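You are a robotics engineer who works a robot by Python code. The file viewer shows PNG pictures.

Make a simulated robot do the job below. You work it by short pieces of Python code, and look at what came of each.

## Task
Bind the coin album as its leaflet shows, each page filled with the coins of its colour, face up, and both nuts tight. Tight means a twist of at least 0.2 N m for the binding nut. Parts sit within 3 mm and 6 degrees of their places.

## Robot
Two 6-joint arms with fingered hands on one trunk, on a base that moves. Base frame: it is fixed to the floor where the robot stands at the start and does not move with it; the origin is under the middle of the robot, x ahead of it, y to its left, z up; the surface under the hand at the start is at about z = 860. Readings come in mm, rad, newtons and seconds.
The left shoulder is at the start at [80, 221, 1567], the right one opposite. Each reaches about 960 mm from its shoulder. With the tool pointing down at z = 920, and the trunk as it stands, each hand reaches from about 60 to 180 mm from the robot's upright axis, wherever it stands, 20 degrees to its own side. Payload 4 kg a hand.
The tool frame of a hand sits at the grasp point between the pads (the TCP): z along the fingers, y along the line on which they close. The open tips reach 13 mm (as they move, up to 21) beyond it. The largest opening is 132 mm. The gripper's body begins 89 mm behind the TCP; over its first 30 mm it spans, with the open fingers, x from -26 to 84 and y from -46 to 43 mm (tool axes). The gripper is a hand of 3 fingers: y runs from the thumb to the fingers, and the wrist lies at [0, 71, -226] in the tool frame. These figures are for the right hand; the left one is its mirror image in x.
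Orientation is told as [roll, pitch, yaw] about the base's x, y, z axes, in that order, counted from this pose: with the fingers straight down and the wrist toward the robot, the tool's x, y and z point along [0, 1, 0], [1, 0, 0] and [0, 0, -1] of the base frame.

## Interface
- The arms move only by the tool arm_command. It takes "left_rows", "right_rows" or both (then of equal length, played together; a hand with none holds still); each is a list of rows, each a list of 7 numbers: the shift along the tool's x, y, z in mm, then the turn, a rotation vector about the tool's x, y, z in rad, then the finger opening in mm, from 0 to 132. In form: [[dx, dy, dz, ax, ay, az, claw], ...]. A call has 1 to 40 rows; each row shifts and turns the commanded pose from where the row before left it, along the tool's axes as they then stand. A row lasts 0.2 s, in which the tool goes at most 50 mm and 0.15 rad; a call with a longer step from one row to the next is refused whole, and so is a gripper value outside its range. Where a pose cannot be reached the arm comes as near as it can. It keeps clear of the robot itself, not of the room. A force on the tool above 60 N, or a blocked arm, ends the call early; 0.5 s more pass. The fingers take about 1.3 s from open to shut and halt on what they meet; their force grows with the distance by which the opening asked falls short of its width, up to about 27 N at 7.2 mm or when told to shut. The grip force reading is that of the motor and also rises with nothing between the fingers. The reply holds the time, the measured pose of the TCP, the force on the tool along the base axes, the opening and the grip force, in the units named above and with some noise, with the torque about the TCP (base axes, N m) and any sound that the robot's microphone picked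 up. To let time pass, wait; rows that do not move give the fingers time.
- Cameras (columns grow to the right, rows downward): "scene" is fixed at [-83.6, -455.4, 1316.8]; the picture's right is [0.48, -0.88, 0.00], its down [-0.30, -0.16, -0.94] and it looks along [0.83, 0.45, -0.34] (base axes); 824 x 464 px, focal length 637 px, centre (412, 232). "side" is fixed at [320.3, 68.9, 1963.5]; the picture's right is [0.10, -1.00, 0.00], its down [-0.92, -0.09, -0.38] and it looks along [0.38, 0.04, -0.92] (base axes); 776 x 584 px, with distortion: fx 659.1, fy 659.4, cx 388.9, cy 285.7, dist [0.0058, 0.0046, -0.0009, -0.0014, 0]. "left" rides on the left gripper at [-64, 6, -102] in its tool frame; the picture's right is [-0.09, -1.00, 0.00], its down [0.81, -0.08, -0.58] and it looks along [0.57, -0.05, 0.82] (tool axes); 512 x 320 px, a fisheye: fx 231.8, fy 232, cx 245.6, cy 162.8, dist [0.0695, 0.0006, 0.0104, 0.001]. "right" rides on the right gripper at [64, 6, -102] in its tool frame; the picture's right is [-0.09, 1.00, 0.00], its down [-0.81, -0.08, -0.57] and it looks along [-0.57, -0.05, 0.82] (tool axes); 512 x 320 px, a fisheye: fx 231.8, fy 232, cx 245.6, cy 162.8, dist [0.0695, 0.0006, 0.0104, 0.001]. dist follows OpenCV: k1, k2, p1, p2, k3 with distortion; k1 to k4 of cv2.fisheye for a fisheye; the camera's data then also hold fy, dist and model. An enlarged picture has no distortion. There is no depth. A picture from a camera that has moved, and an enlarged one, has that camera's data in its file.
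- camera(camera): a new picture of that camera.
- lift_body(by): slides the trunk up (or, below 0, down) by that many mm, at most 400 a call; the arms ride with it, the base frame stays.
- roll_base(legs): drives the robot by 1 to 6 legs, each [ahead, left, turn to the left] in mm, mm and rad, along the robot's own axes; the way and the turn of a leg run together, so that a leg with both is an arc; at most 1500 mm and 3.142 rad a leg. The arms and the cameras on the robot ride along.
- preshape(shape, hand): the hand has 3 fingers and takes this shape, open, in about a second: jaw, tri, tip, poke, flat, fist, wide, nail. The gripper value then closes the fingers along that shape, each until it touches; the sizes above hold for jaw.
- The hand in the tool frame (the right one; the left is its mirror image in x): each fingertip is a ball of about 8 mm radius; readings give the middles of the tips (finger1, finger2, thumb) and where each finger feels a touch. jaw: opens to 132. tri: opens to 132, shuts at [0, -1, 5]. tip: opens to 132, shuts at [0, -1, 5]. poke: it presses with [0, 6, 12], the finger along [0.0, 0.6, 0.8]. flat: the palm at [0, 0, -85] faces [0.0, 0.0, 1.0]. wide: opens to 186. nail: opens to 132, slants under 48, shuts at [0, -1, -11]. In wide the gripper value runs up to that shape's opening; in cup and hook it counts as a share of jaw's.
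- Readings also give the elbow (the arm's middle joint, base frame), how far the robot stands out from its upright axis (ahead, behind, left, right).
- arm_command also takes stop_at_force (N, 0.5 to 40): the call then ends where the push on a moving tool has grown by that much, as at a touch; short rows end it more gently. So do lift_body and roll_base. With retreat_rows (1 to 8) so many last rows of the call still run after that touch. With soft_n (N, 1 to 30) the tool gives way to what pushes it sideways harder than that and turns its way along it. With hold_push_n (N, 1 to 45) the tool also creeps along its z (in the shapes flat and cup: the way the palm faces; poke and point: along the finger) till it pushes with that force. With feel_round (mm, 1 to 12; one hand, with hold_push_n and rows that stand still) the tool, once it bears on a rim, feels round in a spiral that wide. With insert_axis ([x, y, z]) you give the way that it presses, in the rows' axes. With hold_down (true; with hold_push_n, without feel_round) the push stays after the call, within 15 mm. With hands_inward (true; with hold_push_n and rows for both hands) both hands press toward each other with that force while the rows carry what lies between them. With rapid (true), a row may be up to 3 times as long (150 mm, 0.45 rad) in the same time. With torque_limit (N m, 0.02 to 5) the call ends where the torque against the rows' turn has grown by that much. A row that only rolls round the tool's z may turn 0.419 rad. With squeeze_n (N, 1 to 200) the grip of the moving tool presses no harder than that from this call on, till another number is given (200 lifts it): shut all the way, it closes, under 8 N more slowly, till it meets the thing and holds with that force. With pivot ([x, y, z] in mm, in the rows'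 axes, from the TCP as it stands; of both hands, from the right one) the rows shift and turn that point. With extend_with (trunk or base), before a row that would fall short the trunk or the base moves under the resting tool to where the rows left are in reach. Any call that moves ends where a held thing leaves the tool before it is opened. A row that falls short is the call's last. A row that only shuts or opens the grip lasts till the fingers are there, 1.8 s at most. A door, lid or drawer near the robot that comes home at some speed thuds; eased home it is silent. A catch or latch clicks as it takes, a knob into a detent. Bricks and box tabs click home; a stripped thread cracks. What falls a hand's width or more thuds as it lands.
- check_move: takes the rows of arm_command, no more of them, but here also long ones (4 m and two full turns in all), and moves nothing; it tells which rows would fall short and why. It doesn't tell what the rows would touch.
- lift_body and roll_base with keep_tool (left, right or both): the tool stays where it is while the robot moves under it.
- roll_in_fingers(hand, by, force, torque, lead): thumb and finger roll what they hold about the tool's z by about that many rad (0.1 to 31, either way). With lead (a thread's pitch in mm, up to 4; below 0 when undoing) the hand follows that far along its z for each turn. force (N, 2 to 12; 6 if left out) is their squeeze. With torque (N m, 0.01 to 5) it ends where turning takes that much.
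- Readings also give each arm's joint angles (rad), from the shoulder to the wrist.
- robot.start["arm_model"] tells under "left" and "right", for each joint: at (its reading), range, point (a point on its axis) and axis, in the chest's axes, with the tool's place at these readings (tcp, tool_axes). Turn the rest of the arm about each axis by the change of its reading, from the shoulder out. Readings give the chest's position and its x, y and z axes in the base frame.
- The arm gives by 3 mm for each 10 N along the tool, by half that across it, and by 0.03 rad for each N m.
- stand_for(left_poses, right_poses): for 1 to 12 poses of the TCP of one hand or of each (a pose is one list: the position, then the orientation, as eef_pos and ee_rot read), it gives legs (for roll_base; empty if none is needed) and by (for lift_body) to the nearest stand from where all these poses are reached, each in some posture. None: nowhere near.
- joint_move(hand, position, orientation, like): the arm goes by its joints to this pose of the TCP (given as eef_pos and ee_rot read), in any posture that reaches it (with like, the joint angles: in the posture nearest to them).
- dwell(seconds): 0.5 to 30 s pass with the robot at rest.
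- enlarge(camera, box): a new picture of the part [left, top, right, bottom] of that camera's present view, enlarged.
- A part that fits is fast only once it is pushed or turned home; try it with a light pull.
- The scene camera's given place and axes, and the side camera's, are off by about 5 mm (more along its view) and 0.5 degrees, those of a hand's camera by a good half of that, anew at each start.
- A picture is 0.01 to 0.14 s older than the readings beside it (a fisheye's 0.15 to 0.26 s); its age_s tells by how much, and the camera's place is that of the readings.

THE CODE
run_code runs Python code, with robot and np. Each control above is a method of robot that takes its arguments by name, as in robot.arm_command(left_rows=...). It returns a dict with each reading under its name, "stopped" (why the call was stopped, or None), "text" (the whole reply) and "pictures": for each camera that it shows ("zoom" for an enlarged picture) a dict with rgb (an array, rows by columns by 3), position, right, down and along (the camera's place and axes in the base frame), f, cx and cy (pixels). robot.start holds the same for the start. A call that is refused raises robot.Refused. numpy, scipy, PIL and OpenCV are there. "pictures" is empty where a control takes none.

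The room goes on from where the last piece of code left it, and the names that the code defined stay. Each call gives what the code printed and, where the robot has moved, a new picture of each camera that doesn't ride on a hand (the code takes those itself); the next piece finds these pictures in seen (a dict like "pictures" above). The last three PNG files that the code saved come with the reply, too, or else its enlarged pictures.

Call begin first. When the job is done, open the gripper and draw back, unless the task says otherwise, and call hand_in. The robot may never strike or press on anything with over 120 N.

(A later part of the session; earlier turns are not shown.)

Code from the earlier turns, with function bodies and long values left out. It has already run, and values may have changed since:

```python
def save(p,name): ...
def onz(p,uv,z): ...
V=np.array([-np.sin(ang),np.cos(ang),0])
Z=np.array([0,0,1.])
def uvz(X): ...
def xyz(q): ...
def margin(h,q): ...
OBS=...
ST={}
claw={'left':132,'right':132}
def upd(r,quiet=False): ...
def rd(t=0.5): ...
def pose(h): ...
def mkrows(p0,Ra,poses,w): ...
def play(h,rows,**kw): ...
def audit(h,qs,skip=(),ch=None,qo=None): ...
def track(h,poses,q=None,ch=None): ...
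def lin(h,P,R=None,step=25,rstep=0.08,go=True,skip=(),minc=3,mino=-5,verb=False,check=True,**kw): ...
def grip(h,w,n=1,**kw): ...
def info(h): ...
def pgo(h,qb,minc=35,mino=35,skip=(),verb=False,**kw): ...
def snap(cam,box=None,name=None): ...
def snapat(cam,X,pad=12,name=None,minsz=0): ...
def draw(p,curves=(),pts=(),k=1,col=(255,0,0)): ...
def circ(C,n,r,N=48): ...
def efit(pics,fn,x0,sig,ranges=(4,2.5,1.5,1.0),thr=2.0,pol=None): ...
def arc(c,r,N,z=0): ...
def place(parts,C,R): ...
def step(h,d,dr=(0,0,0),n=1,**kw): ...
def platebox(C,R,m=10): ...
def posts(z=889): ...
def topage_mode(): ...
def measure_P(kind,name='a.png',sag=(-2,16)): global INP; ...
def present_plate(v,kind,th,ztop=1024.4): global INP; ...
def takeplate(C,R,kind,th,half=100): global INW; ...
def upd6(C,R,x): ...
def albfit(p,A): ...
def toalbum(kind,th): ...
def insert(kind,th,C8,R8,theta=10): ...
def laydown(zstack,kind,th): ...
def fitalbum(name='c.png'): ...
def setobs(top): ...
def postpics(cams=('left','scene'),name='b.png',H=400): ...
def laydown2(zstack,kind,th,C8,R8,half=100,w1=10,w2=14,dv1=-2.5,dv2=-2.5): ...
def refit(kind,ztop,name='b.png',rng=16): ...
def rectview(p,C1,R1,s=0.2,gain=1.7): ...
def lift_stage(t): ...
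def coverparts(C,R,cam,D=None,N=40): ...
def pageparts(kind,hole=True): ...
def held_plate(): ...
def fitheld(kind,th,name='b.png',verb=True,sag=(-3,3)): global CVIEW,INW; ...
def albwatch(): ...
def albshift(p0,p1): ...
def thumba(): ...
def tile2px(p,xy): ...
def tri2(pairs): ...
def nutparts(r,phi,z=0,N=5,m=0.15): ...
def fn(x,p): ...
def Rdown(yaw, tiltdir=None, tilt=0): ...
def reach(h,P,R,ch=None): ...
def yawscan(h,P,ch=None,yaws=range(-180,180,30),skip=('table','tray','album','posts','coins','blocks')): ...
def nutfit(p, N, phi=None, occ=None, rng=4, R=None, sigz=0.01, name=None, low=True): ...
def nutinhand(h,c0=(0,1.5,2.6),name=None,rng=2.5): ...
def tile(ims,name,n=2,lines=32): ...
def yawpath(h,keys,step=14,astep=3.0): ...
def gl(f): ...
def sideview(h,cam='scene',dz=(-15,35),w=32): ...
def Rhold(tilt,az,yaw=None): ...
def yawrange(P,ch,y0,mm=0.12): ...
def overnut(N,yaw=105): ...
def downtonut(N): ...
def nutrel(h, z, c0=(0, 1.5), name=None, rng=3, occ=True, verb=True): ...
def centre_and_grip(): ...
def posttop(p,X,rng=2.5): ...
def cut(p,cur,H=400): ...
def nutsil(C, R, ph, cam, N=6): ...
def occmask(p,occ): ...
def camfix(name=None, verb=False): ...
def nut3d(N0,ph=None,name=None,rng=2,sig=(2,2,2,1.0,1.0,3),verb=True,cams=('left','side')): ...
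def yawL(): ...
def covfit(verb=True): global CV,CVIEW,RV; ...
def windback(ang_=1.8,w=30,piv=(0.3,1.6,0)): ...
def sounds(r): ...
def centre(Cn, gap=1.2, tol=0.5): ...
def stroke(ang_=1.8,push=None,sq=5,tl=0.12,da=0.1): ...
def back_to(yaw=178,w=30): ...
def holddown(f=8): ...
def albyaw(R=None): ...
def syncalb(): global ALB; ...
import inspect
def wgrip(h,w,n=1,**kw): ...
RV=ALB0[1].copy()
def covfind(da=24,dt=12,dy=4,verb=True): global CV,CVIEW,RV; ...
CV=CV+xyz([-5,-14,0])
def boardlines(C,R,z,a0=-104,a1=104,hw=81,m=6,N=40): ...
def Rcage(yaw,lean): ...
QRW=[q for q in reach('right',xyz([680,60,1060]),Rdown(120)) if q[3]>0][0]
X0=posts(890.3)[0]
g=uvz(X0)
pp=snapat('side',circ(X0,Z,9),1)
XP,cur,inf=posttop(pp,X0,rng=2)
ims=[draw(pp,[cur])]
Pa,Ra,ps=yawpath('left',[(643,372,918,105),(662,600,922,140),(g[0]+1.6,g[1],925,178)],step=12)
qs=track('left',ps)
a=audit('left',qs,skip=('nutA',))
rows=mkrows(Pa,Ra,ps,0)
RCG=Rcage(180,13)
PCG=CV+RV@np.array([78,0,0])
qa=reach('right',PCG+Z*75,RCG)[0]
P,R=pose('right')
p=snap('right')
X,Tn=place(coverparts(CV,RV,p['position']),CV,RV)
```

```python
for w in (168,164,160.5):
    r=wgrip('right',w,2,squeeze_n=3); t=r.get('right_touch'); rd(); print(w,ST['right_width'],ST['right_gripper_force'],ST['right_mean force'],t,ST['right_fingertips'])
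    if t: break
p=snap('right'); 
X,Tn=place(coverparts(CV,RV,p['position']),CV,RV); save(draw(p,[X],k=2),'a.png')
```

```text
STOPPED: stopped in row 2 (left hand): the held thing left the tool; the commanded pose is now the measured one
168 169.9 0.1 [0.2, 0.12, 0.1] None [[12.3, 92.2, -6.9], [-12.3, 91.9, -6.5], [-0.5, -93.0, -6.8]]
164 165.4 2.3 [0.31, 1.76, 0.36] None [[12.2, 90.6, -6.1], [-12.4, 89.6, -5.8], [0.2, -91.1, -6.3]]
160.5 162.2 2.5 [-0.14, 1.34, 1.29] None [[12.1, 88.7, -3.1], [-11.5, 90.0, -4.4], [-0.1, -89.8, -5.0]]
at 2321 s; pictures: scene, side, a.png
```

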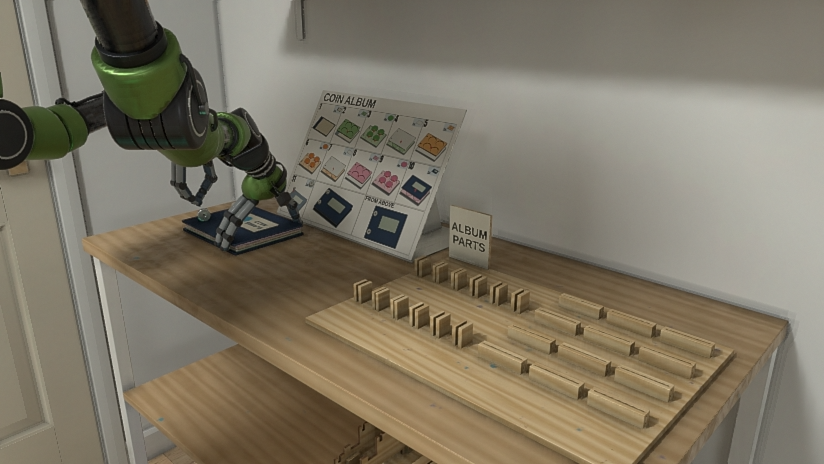

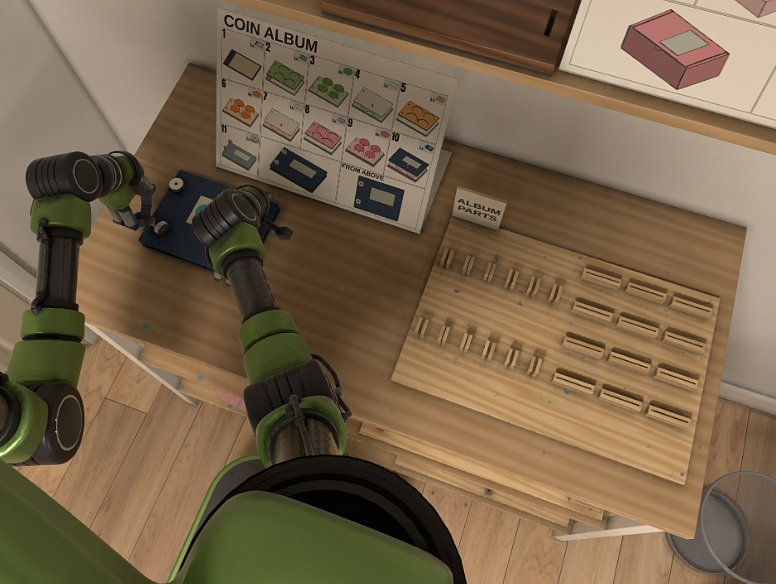

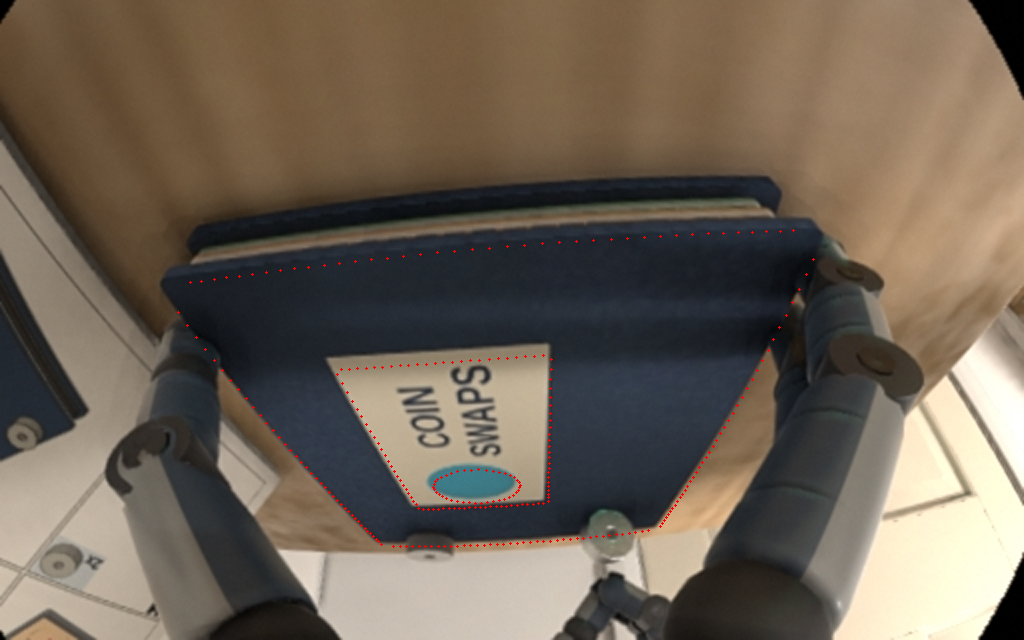

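```python
r=wgrip('right',174,2); print(r['text'][-600:]); rd(); info('right'); info('left')
save(snapat('scene',circ(X0,Z,35),2),'a.png'); save(snapat('side',circ(X0,Z,35),2),'b.png'); save(snap('left',[130,40,370,280]),'c.png')
```

```text
wrist_torque: [0.0, 0.0, 0.0]
right_width: 172.4
right_gripper_force: 0.0
right_shape: wide
right_fingertips: [[12.3, 93.6, -7.8], [-12.1, 94.4, -7.3], [0.5, -95.6, -10.5]]
right_joint angles: [-0.757, 0.45, 0.0, 0.953, 2.67, 0.799, 1.086]
right_elbow: [467.4, 196.0, 1190.0]
right joints allow a turn about the tool's z of: [1.047, -0.175]
trunk travel left (down, up): [-764.0, 76.0]
robot x, y, heading: [272.5, 332.0, -0.249]
stands out: [645.0, 290.0, 449.0, 320.0]
chest position: [277.3, 336.8, 1510.1]
chest axes: [[0.9681, -0.2507, -0.0021], [0.2507, 0.9681, -0.0013], [0.0023, 0.0007, 1.0]]
right uvz [720.93 582.62 873.8 ] z [ 0.    0.22 -0.97] y [-1.    0.02  0.  ] q [-0.76  0.45  0.95  2.67  0.8   1.09] w 172.4 gf 0.1 F [0.23, 0.17, -0.15] []
left uvz [680.56 748.7  923.8 ] z [-0. -0. -1.] y [-1.    0.04  0.  ] q [ 0.39 -0.03  1.76  0.3  -1.09  2.67] w 0.0 gf 5.5 F [0.16, 0.02, 0.01] []
at 2323 s; pictures: scene, side, a.png, b.png, c.png
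```

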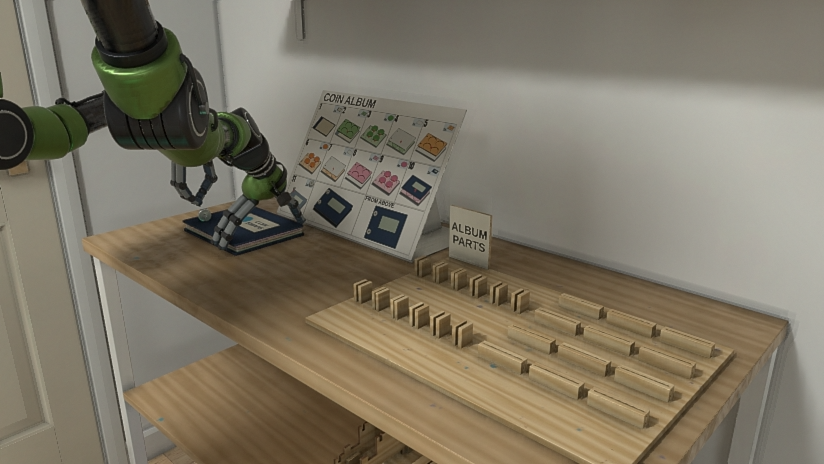

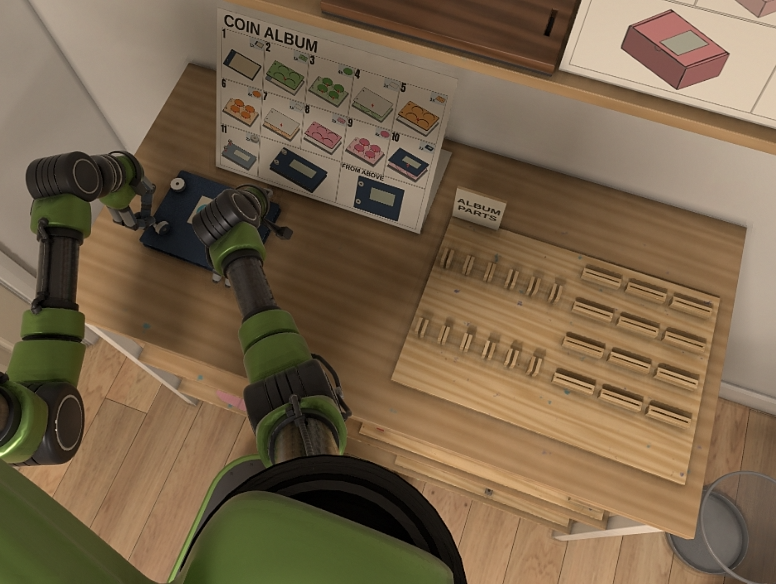

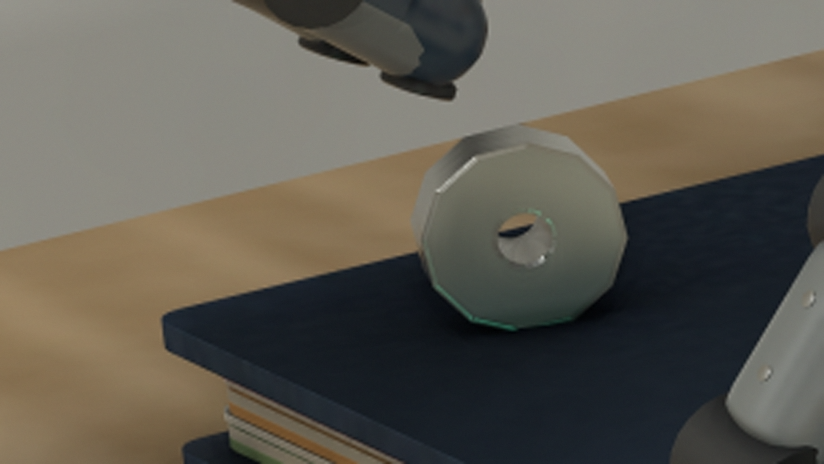

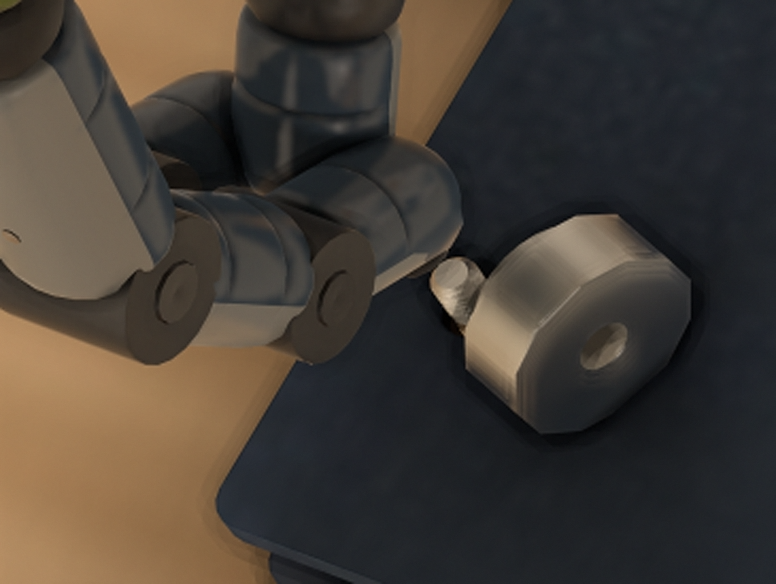

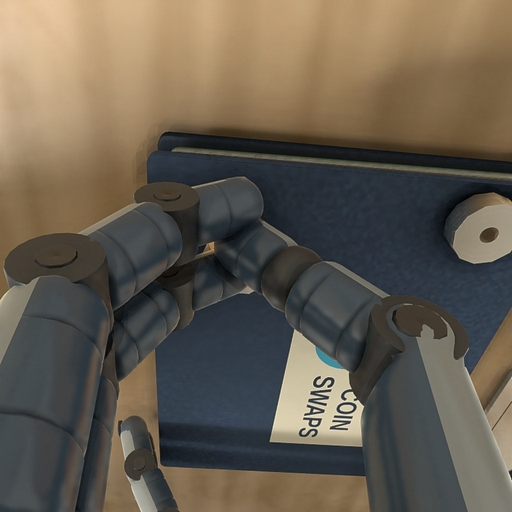

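```python
claw['left']=0
r=step('left',Z*28,n=4); rd(); grip('left',40); rd(); info('left')
wgrip('right',182,2); r=step('right',Z*75,n=6); rd(); info('right')
wgrip('right',130,1)
OBS['nutE']=([655,705,860],[700,750,910])
pgo('right',QRW,minc=25,verb=True); rd()
CV=CV-V*9; p=covfind(9,3,2); covfit(); syncalb()
NE=xyz([678,725,882.9+12.6])
save(snapat('side',circ(NE,Z,28),2),'a.png'); save(snapat('left',circ(NE,Z,28),2),'b.png')
```

```text
left uvz [679.66 748.98 952.6 ] z [-0. -0. -1.] y [-1.    0.04  0.  ] q [ 0.39 -0.02  1.83  0.29 -1.17  2.7 ] w 39.4 gf 0.0 F [0.06, 0.01, -0.12] []
right uvz [720.52 582.62 950.1 ] z [ 0.    0.22 -0.97] y [-1.    0.02  0.  ] q [-0.76  0.41  1.24  2.75  1.02  0.95] w 182.8 gf 0.0 F [0.14, -0.15, 0.03] []
jgo right 22 {'room': (33.7, 'pages', 14), 'other': (82.9, (5, 5)), 'body': 74.7, 'margin': 0.12, 'minJ6': 1.05}
  cover [723.   653.08] yaw -1.93 263 0.22
  cover [722.99 653.06] yaw -1.93 262 0.23
at 2337 s; pictures: scene, side, a.png, b.png
```

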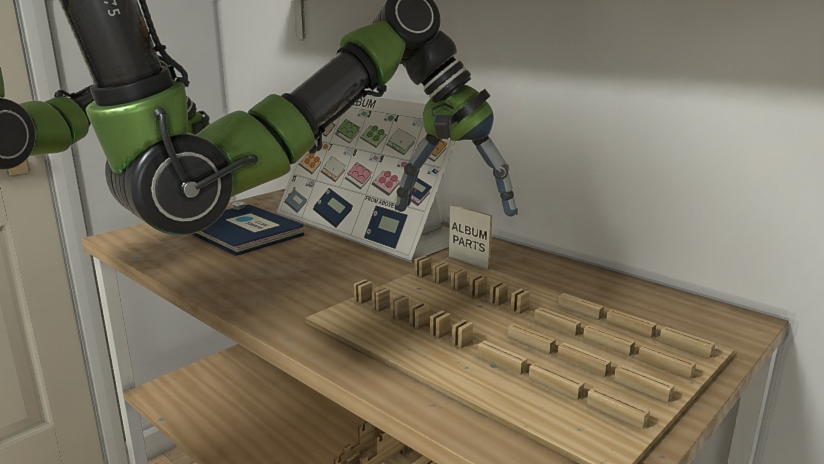

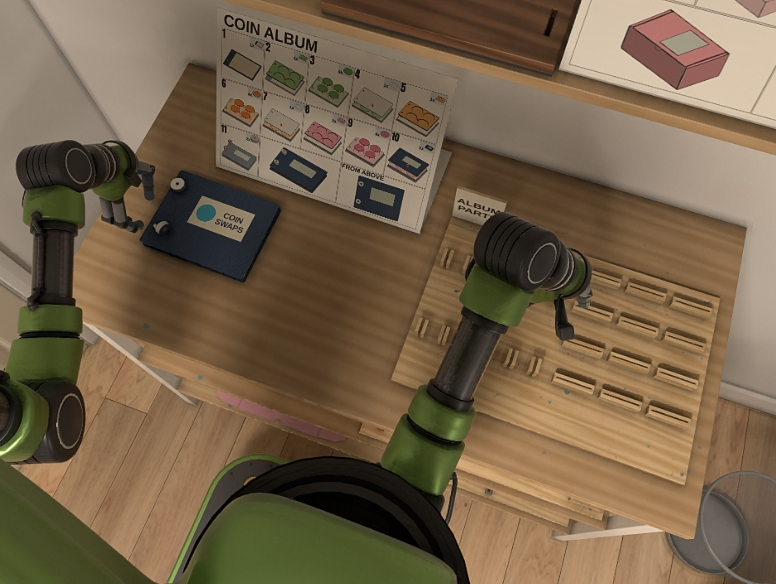

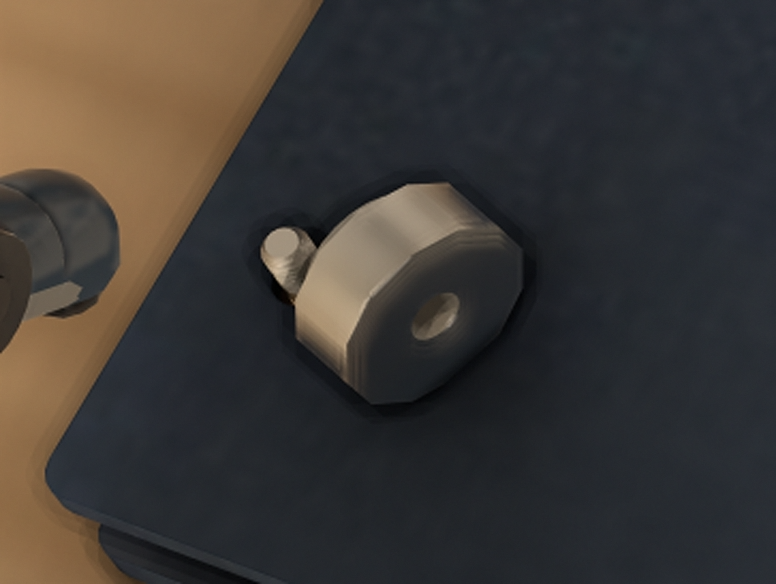

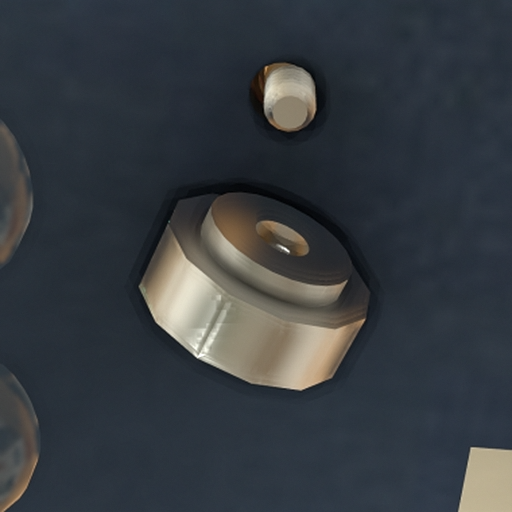

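```python
ps_=snapat('side',circ(NE,Z,28),2); dl=camfix(verb=True); pl_=snapat('left',circ(NE,Z,28),2); pl_['position']=np.array(pl_['position'])-dl
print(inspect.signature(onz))
def hit(p,uv,z):
    d=np.array(p['along'])+np.array(p['right'])*(uv[0]-p['cx'])/p['f']+np.array(p['down'])*(uv[1]-p['cy'])/p['f']
    return np.array(p['position'])+d*(z-p['position'][2])/d[2]
A=hit(ps_,(435,316),895.5); B=hit(pl_,(282,237),895.5); print(uvz(A),uvz(B),np.linalg.norm(A-B),np.degrees(np.arctan2(*uvz(B-A)[[1,0]])))
def edgeframe(psi):
    ax=xyz([np.cos(psi),np.sin(psi),0]); return np.array([np.cross(Z,-ax),Z,-ax]).T   # z = top-face normal
def nutE(x,p):
    C=A+xyz([x[0],x[1],x[2]]); R=edgeframe(np.radians(68+x[3]))
    ph=np.pi/12
    if p['cam']=='side': parts=nutparts(13.0,ph,z=-0.3,N=6)+[arc((0,0),3.3,20)]
    else: parts=[s for k,s in enumerate(nutparts(13.0,ph,z=-8.7,N=6)[:12]) if k<5]+[s for k,s in enumerate(nutparts(13.0,ph,z=-0.3,N=6)[:12]) if k<5]+[arc((0,0),9,30,-12),arc((0,0),3.3,20,-12)]
    return place(parts,C,R)
x,inf=efit([ps_,pl_],nutE,np.zeros(4),[2,2,0.5,6],ranges=(1.3,0.8,0.5),thr=1.0); print(x,inf['inl'],inf['n'],inf['med'])
save(np.hstack([cut(p,[nutE(x,p)[0]],600) for p in (ps_,pl_)]),'a.png')
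NF=A+xyz(x[:3]); PSI=68+x[3]; AX=xyz([np.cos(np.radians(PSI)),np.sin(np.radians(PSI)),0])
XP=posttop(ps_,posts(890.3)[0],rng=2)[0]; print(uvz(NF),PSI,'post',uvz(XP),'post along',(XP-NF)@AX,'across',(XP-NF)@np.cross(Z,AX))
for y in (PSI,PSI+5,PSI+10,PSI+15,PSI-180): print(y,[(q,margin('left',q).min().round(2)) for q in reach('left',NF+AX*6+Z*5,Rdown(y))],[(q,margin('right',q).min().round(2)) for q in reach('right',NF+AX*6+Z*5,Rdown(y))])
```

```text
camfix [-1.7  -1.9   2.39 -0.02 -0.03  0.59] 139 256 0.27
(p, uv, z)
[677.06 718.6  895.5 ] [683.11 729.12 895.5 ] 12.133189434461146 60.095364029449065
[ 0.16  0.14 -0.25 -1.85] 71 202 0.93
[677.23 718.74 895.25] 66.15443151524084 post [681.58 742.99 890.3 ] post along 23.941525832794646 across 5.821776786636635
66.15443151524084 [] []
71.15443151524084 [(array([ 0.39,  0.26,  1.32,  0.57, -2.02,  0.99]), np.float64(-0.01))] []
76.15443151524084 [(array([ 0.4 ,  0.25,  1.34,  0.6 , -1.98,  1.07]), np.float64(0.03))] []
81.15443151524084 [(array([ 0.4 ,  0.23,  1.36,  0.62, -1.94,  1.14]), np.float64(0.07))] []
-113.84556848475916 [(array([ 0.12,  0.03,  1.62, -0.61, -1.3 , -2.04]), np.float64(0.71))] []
at 2337 s; pictures: a.png
```

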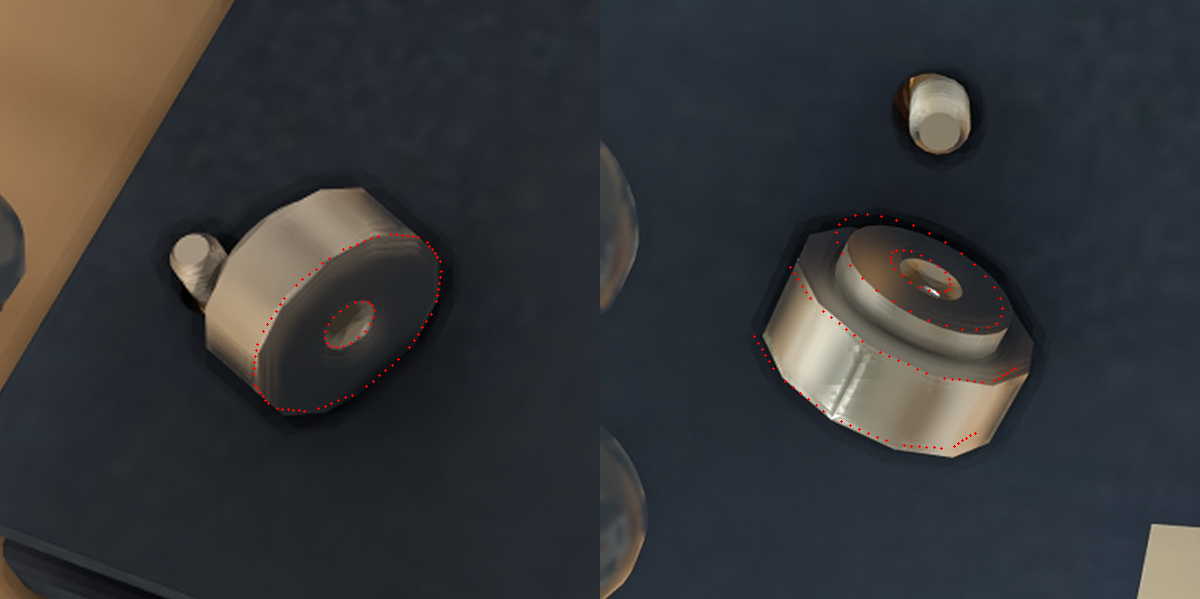

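```python
PSI=67; AX=xyz([np.cos(np.radians(PSI)),np.sin(np.radians(PSI)),0]); RE=Rdown(PSI-180)
grip('left',24); 
GE=NF+AX*6; GE[2]=882.9+19.3+3.9
q=reach('left',GE+Z*55,RE)[0]; print(q)
pgo('left',q,minc=22,verb=True); rd(); info('left')
lin('left',GE+Z*18,RE,minc=-5,check=False); rd(); info('left')
dl=camfix(verb=True); pl_=snapat('left',circ(NF+AX*6,Z,28),2); pl_['position']=np.array(pl_['position'])-dl
R=edgeframe(np.radians(PSI))
save(draw(pl_,[place(nutparts(13.0,np.pi/12,z=-0.3,N=6)+nutparts(13.0,np.pi/12,z=-8.7,N=6)[:12],NF,R)[0]],k=1.5),'a.png')
save(snapat('side',circ(NE,Z,38),2),'b.png')
```

```text
[ 0.12  0.04  1.78 -0.6  -1.45 -2.13]
jgo left 62 {'room': (30.1, 'nutE', 6), 'other': (316.4, (18, 18)), 'body': 82.7, 'margin': 0.35, 'minJ6': 1.17}
left uvz [682.89 726.59 959.4 ] z [-0. -0. -1.] y [-0.39 -0.92  0.  ] q [ 0.13  0.04  1.78 -0.59 -1.45 -2.13] w 23.4 gf 0.2 F [-0.16, -0.26, -0.1] []
left uvz [680.27 722.31 923.5 ] z [ 0.    0.01 -1.  ] y [-0.39 -0.92 -0.  ] q [ 0.12  0.02  1.7  -0.61 -1.36 -2.07] w 23.4 gf 0.1 F [0.6, -0.47, 0.48] []
  camfix [ 0.87 -0.57  1.17 -0.01 -0.   -0.17] 113 256 0.21
at 2354 s; pictures: scene, side, a.png, b.png
```

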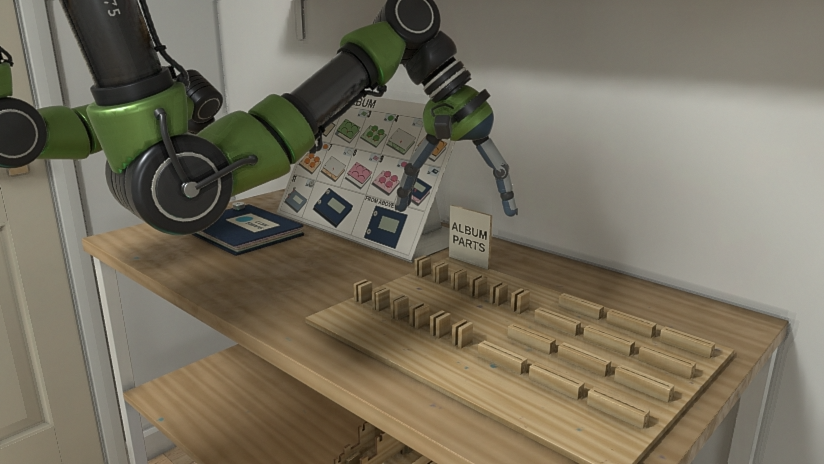

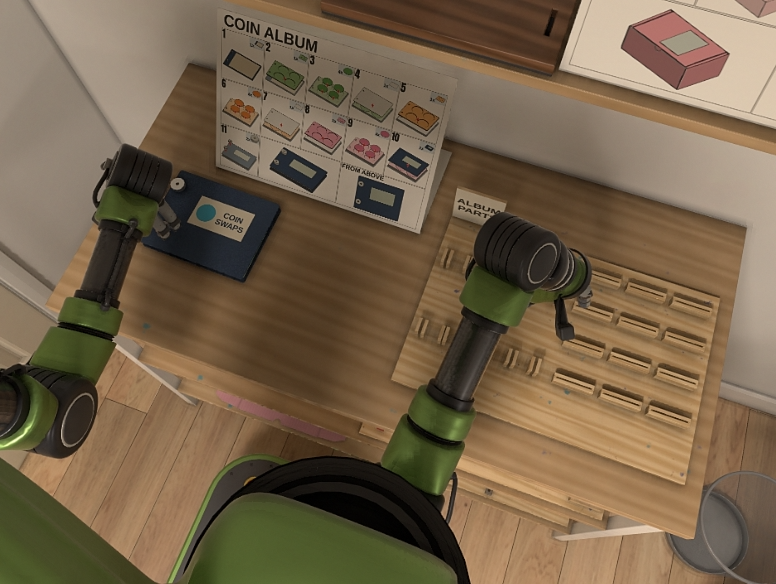

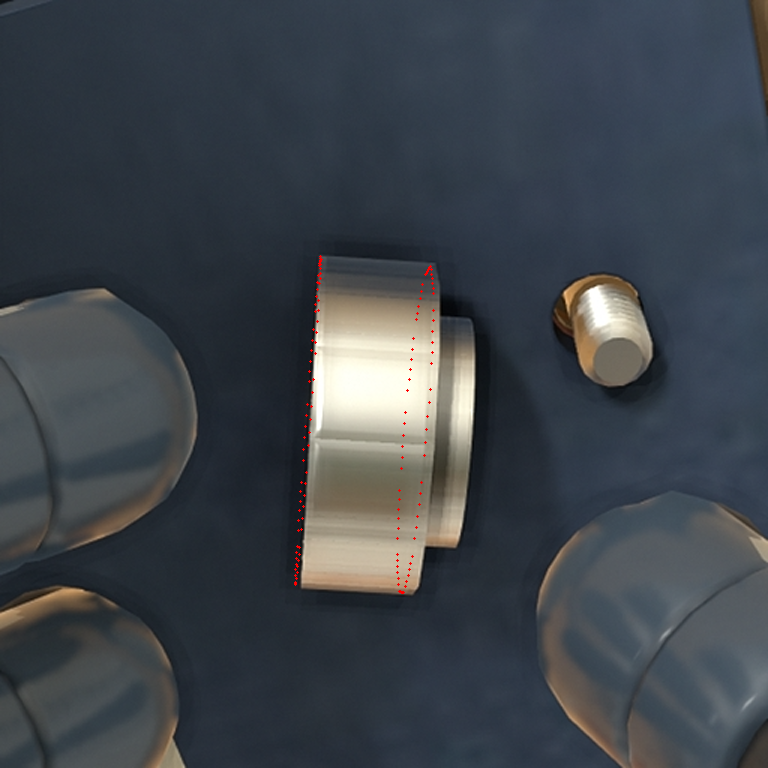

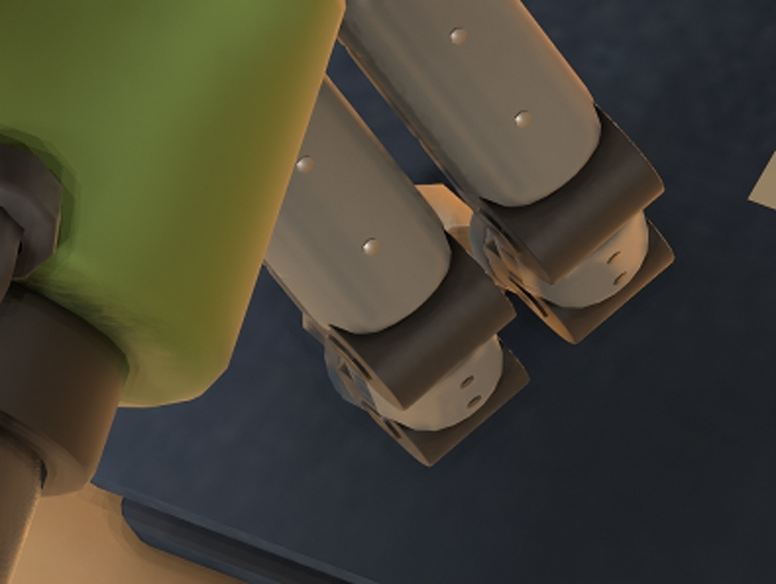

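```python
GE=NF+AX*6.5; GE[2]=882.9+19.6+3.9
def goto_true(Gt,tol=0.5,it=3,gain=0.75,**kw):
    for i in range(it):
        dl=camfix(); P,R=pose('left'); e=Gt-(P-dl)
        if np.abs(e).max()<tol: break
        r=step('left',e*gain,n=max(2,int(np.linalg.norm(e)/2.5)),**kw); rd()
        if r['stopped']: break
    return e
print(uvz(goto_true(GE+Z*10,stop_at_force=1.5)))
print(uvz(goto_true(GE,stop_at_force=1.5))); info('left')
dl=camfix(verb=True); P,R=pose('left'); print('nut centre in tool',R.T@(NF+AX*6-(P-dl)))
pl_=snap('left',[170,90,330,250]); save(pl_,'a.png')
```

```text
[ 0.13 -0.2   0.01]
[-0.34  0.13 -0.63]
left uvz [679.85 723.54 908.1 ] z [ 0.    0.01 -1.  ] y [-0.39 -0.92 -0.  ] q [ 0.12  0.02  1.66 -0.62 -1.33 -2.05] w 23.4 gf 0.0 F [0.01, -0.03, 0.0] []
  camfix [ 1.05 -0.54  1.01 -0.02 -0.   -0.22] 113 256 0.24
nut centre in tool [-0.46  0.61 11.84]
at 2361 s; pictures: scene, side, a.png
```

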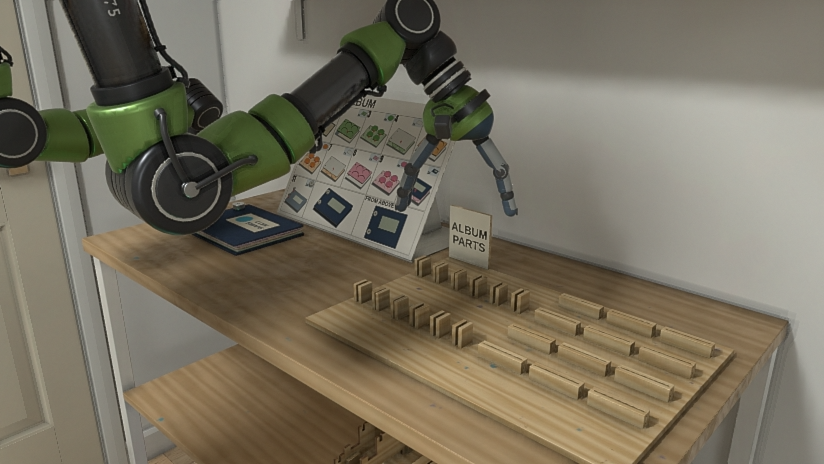

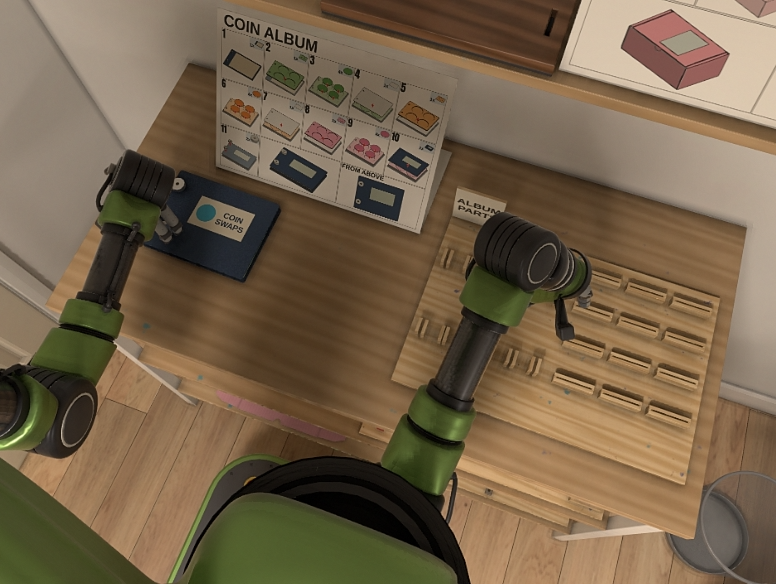

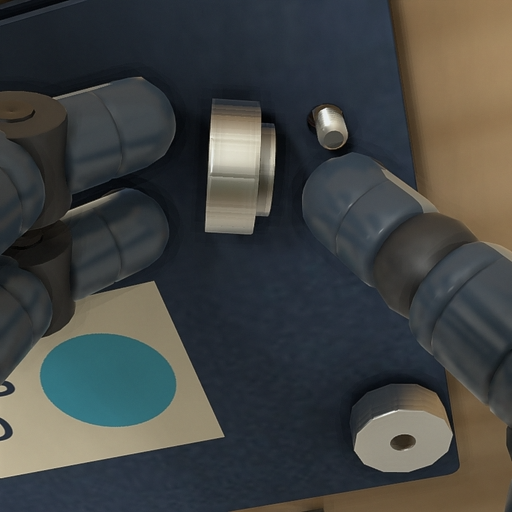

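```python
grip('left',17); rd()
P,R=pose('left'); r=step('left',-Z*3.2+R[:,0]*(-0.3),n=6,stop_at_force=1.0); rd(); info('left')
dl=camfix(); P,R=pose('left'); print('nut centre in tool',R.T@(NF+AX*6-(P-dl)))
a0=snap('left',[190,110,310,230])['rgb']
r=grip('left',0,n=2,squeeze_n=5); rd(); info('left'); print(ST['left_fingertips'])
a1=snap('left',[190,110,310,230])['rgb']
r=step('left',Z*5,n=3); rd(); info('left')
a2=snap('left',[190,110,310,230])['rgb']
tile([a0,a1,a2],'a.png',n=3,lines=0)
```

```text
left uvz [678.97 724.97 904.6 ] z [ 0.    0.01 -1.  ] y [-0.39 -0.92 -0.  ] q [ 0.12  0.02  1.65 -0.62 -1.32 -2.04] w 17.3 gf 0.1 F [-0.05, -0.27, -0.49] []
nut centre in tool [0.1  0.04 8.53]
left uvz [678.95 725.06 904.6 ] z [ 0.    0.01 -1.  ] y [-0.39 -0.92 -0.  ] q [ 0.12  0.02  1.65 -0.62 -1.32 -2.04] w 7.8 gf 4.5 F [0.45, 0.25, -0.12] [('left_touch', [[-10.7, 6.3, 5.4], [12.3, 6.7, 4.9], [0.7, -6.4, 5.0]])]
[[-12.1, 13.0, 6.0], [12.3, 12.0, 5.0], [0.2, -13.4, 3.3]]
left uvz [679.72 725.67 909.1 ] z [ 0.    0.01 -1.  ] y [-0.39 -0.92 -0.  ] q [ 0.12  0.02  1.66 -0.61 -1.33 -2.05] w 7.8 gf 4.9 F [0.1, 0.18, -0.23] [('left_touch', [[-11.0, 6.3, 5.0], [11.8, 6.4, 4.9], [-0.5, -5.8, 4.2]])]
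at 2368 s; pictures: scene, side, a.png
```

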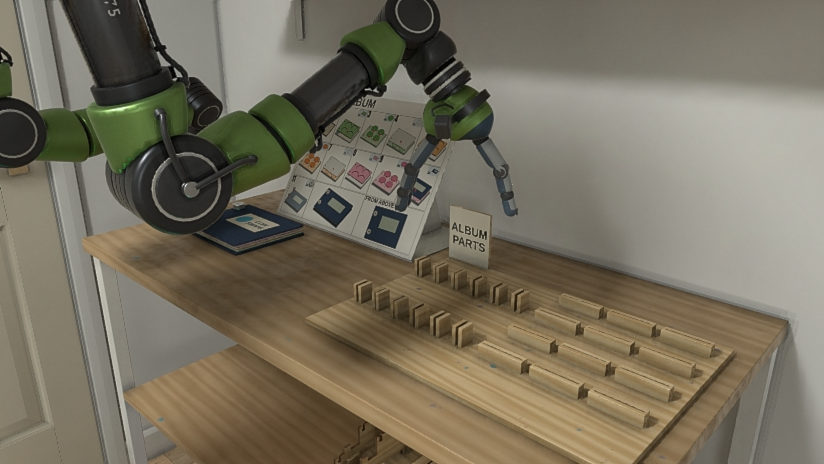

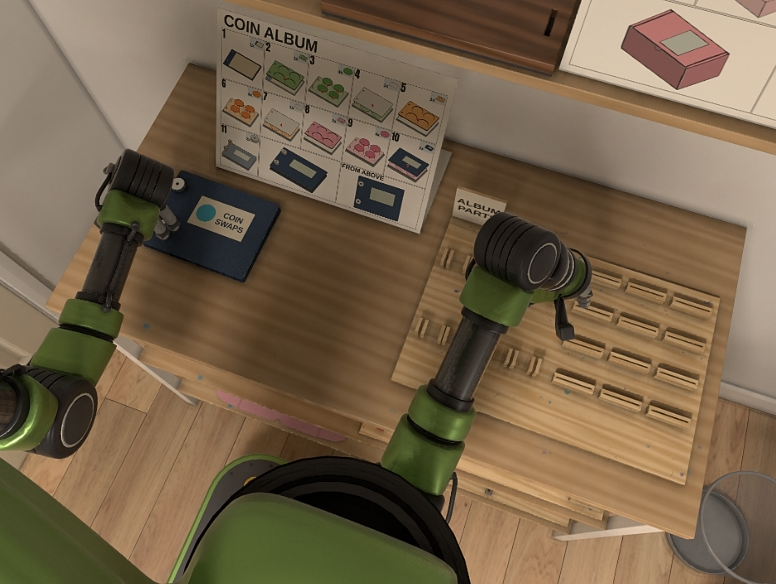

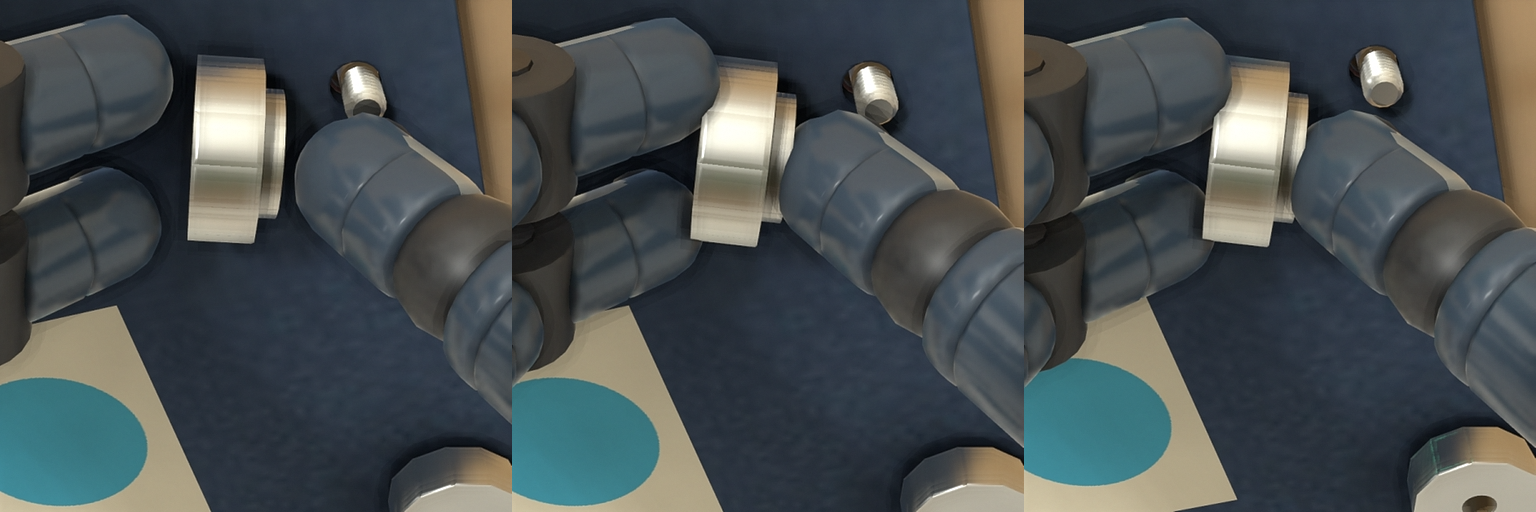

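```python
def Rlean(yaw,th):
    R0_=Rdown(yaw); y0=R0_[:,1]; t=np.radians(th); z=-Z*np.cos(t)+y0*np.sin(t); y=y0*np.cos(t)+Z*np.sin(t)
    return np.array([np.cross(y,z),y,z]).T
OBS.pop('nutE',None)
for (u,v) in ((640,400),(620,430),(660,380)):
  for yaw in (-150,-130,-113,-90,-70):
    qs=reach('left',xyz([u,v,885]),Rlean(yaw,22))
    for q in qs:
        a=audit('left',[q],skip=('table',)); print(u,v,yaw,q,margin('left',q).min().round(2),a['room'],a['body'],a['other'][0])
```

```text
640 400 -150 [-0.47  0.17  1.43 -0.26 -1.43 -2.13] 0.58 (95.9, 'album', 4) 75.8 204.3
640 400 -130 [-0.46  0.15  1.45 -0.31 -1.53 -1.8 ] 0.47 (92.6, 'album', 16) 73.5 207.6
640 400 -113 [-0.46  0.14  1.47 -0.31 -1.63 -1.52] 0.38 (85.0, 'album', 16) 71.2 208.9
640 400 -90 [-0.47  0.12  1.5  -0.28 -1.75 -1.13] 0.25 (81.1, 'album', 16) 68.0 208.4
640 400 -70 [-0.48  0.1   1.51 -0.22 -1.85 -0.78] 0.16 (85.1, 'album', 16) 65.5 205.9
620 430 -150 [-0.43  0.08  1.54 -0.26 -1.44 -2.18] 0.57 (76.6, 'album', 16) 66.8 226.3
620 430 -130 [-0.42  0.07  1.56 -0.3  -1.54 -1.85] 0.47 (63.7, 'album', 16) 65.5 229.8
620 430 -113 [-0.42  0.05  1.57 -0.31 -1.63 -1.57] 0.37 (56.4, 'album', 16) 64.2 230.7
620 430 -90 [-0.42  0.03  1.6  -0.29 -1.76 -1.18] 0.25 (54.8, 'album', 16) 62.5 229.5
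620 430 -70 [-0.43  0.02  1.61 -0.23 -1.85 -0.82] 0.15 (63.5, 'album', 16) 61.2 226.3
660 380 -150 [-0.49  0.25  1.32 -0.27 -1.41 -2.1 ] 0.6 (108.7, 'album', 4) 88.4 193.6
660 380 -130 [-0.48  0.23  1.35 -0.31 -1.52 -1.77] 0.49 (112.1, 'pages', 7) 85.8 196.3
660 380 -113 [-0.48  0.21  1.37 -0.31 -1.61 -1.49] 0.39 (104.5, 'album', 16) 82.7 197.2
660 380 -90 [-0.49  0.19  1.4  -0.28 -1.74 -1.11] 0.27 (100.6, 'album', 16) 78.3 196.1
660 380 -70 [-0.5   0.18  1.42 -0.21 -1.83 -0.75] 0.18 (103.5, 'album', 16) 74.9 193.2
at 2368 s; pictures: none, as the robot has not moved
```

```python
Pa,Ra,ps=yawpath('left',[(679,722,917,-113),(660,540,917,-120),(640,400,897,-130)],step=13)
for t in np.arange(1,9)/8: ps.append((xyz([640,400-10*t,897-6*t]),Rlean(-130,22*t)))
qs=track('left',ps); a=audit('left',qs,skip=('album','posts','table')); print(a,len(ps))
r=play('left',mkrows(Pa,Ra,ps,0)); rd(); info('left')
if not r['stopped']:
    r=step('left',-Z*5,n=4,stop_at_force=1.0); rd(); info('left')
a0=snap('left',[190,110,310,230])['rgb']; save(a0,'a.png'); save(sideview('left','scene',dz=(-28,25),w=26),'b.png'); save(sideview('left','side',dz=(-28,25),w=26),'c.png')
```

```text
{'room': (120.5, 'pages', 8), 'other': (127.8, (3, 23)), 'body': 52.4, 'margin': 0.41, 'minJ6': 1.35} 35
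left uvz [639.07 388.38 893.6 ] z [-0.24 -0.29 -0.93] y [-0.6  -0.71  0.38] q [-0.49  0.15  1.48 -0.3  -1.57 -1.78] w 7.8 gf 5.3 F [0.08, 0.16, -0.21] [('left_touch', [[-11.1, 4.2, 4.8], [12.2, 6.2, 5.1], [0.3, -6.4, 4.1]])]
left uvz [638.85 389.26 887.  ] z [-0.24 -0.29 -0.93] y [-0.6  -0.71  0.38] q [-0.49  0.15  1.46 -0.3  -1.55 -1.78] w 7.8 gf 4.8 F [0.02, 0.2, 0.04] [('left_touch', [[-10.8, 5.1, 4.7], [11.9, 5.7, 4.8], [0.7, -5.8, 3.8]])]
at 2377 s; pictures: scene, side, a.png, b.png, c.png
```

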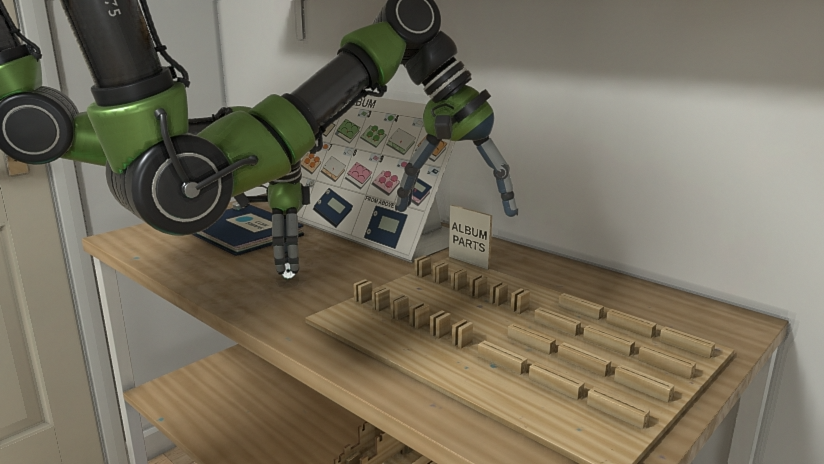

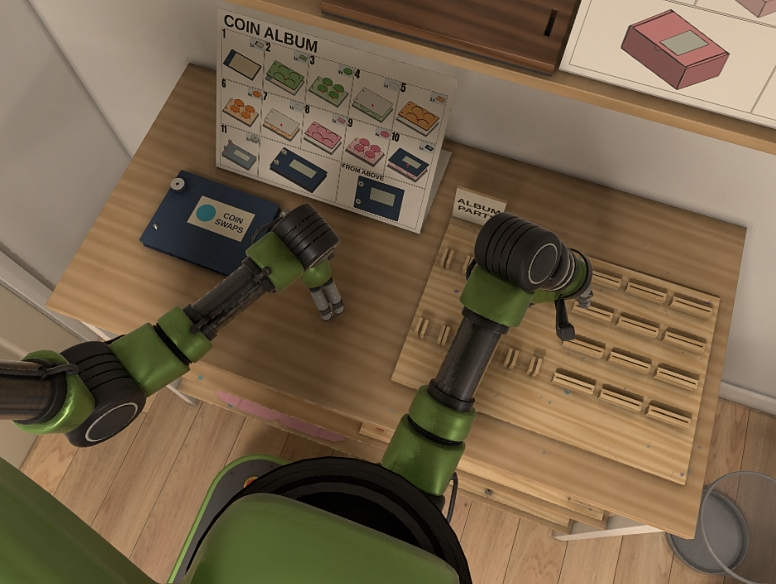

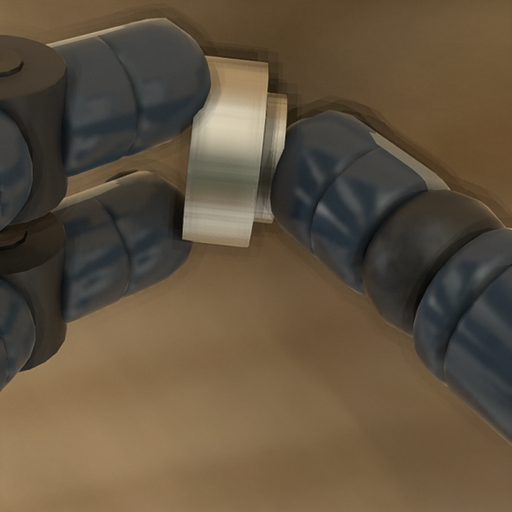

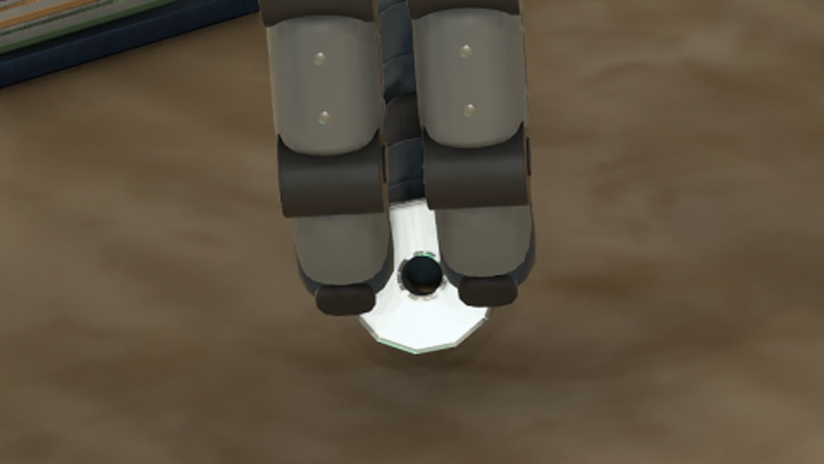

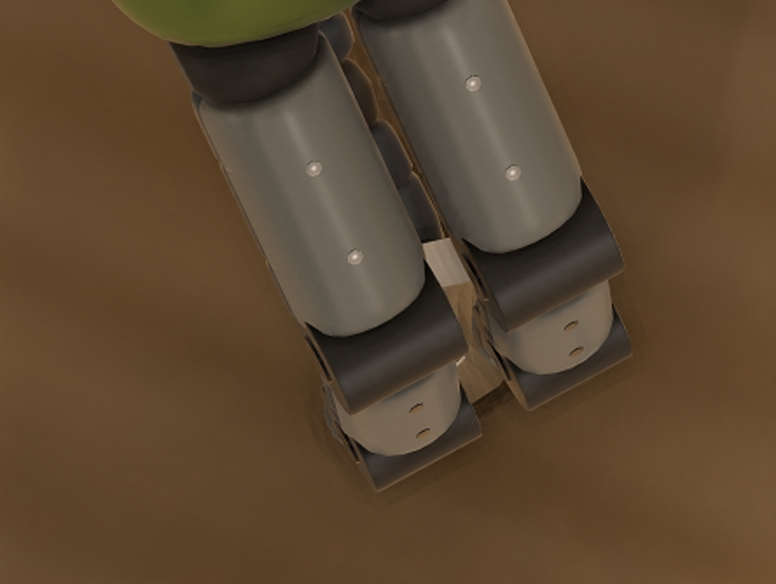

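```python
r=step('left',-Z*8,n=12,stop_at_force=1.0); rd(); info('left')
ims=[snap('left',[170,90,330,250])['rgb']]
P,R=pose('left'); up=R.T@Z
def orow(w,dz): return [*map(float,up*dz),0,0,0,w]
for w,dz in ((16,1.2),(24,1.5),(32,1.5),(42,1.9),(56,2.6)):
    r=upd(robot.arm_command(left_rows=[orow(w,dz),orow(w,0)])); claw['left']=w; rd(); info('left'); print(sounds(r)[:-1])
    ims.append(snap('left',[170,90,330,250])['rgb'])
tile(ims,'a.png',n=3,lines=0); save(sideview('left','scene',dz=(-35,20),w=36),'b.png')
```

```text
STOPPED: stopped in row 12 (left hand): the force on the tool changed by as much as was asked; the commanded pose now lies on the row's line, as far along as the tool got
left uvz [639.02 388.99 880.1 ] z [-0.24 -0.29 -0.93] y [-0.6  -0.71  0.38] q [-0.49  0.16  1.44 -0.3  -1.53 -1.77] w 7.8 gf 5.1 F [0.2, -0.02, 0.5] [('left_touch', [[-10.0, 5.6, 4.6], [11.5, 7.1, 4.8], [-0.6, -6.0, 3.9]])]
left uvz [641.28 388.64 882.3 ] z [-0.24 -0.29 -0.93] y [-0.6  -0.71  0.38] q [-0.49  0.16  1.44 -0.3  -1.53 -1.77] w 14.2 gf 0.1 F [0.05, -0.08, 0.16] []
[]
left uvz [639.8  388.78 883.9 ] z [-0.24 -0.29 -0.93] y [-0.6  -0.71  0.38] q [-0.49  0.15  1.45 -0.3  -1.54 -1.77] w 21.4 gf 0.1 F [-0.15, 0.2, 0.2] []
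[]
left uvz [639.63 387.39 885.3 ] z [-0.24 -0.29 -0.93] y [-0.6  -0.71  0.38] q [-0.49  0.15  1.45 -0.3  -1.54 -1.78] w 29.4 gf 0.1 F [0.04, -0.02, -0.11] []
[]
left uvz [640.43 388.32 886.6 ] z [-0.24 -0.29 -0.93] y [-0.6  -0.71  0.38] q [-0.49  0.15  1.46 -0.3  -1.55 -1.78] w 40.0 gf 0.2 F [-0.35, -0.02, 0.15] []
[]
left uvz [640.6  388.05 888.5 ] z [-0.24 -0.29 -0.93] y [-0.6  -0.71  0.38] q [-0.49  0.15  1.47 -0.3  -1.55 -1.78] w 55.6 gf 0.0 F [0.22, 0.21, 0.22] []
[]
at 2387 s; pictures: scene, side, a.png, b.png
```

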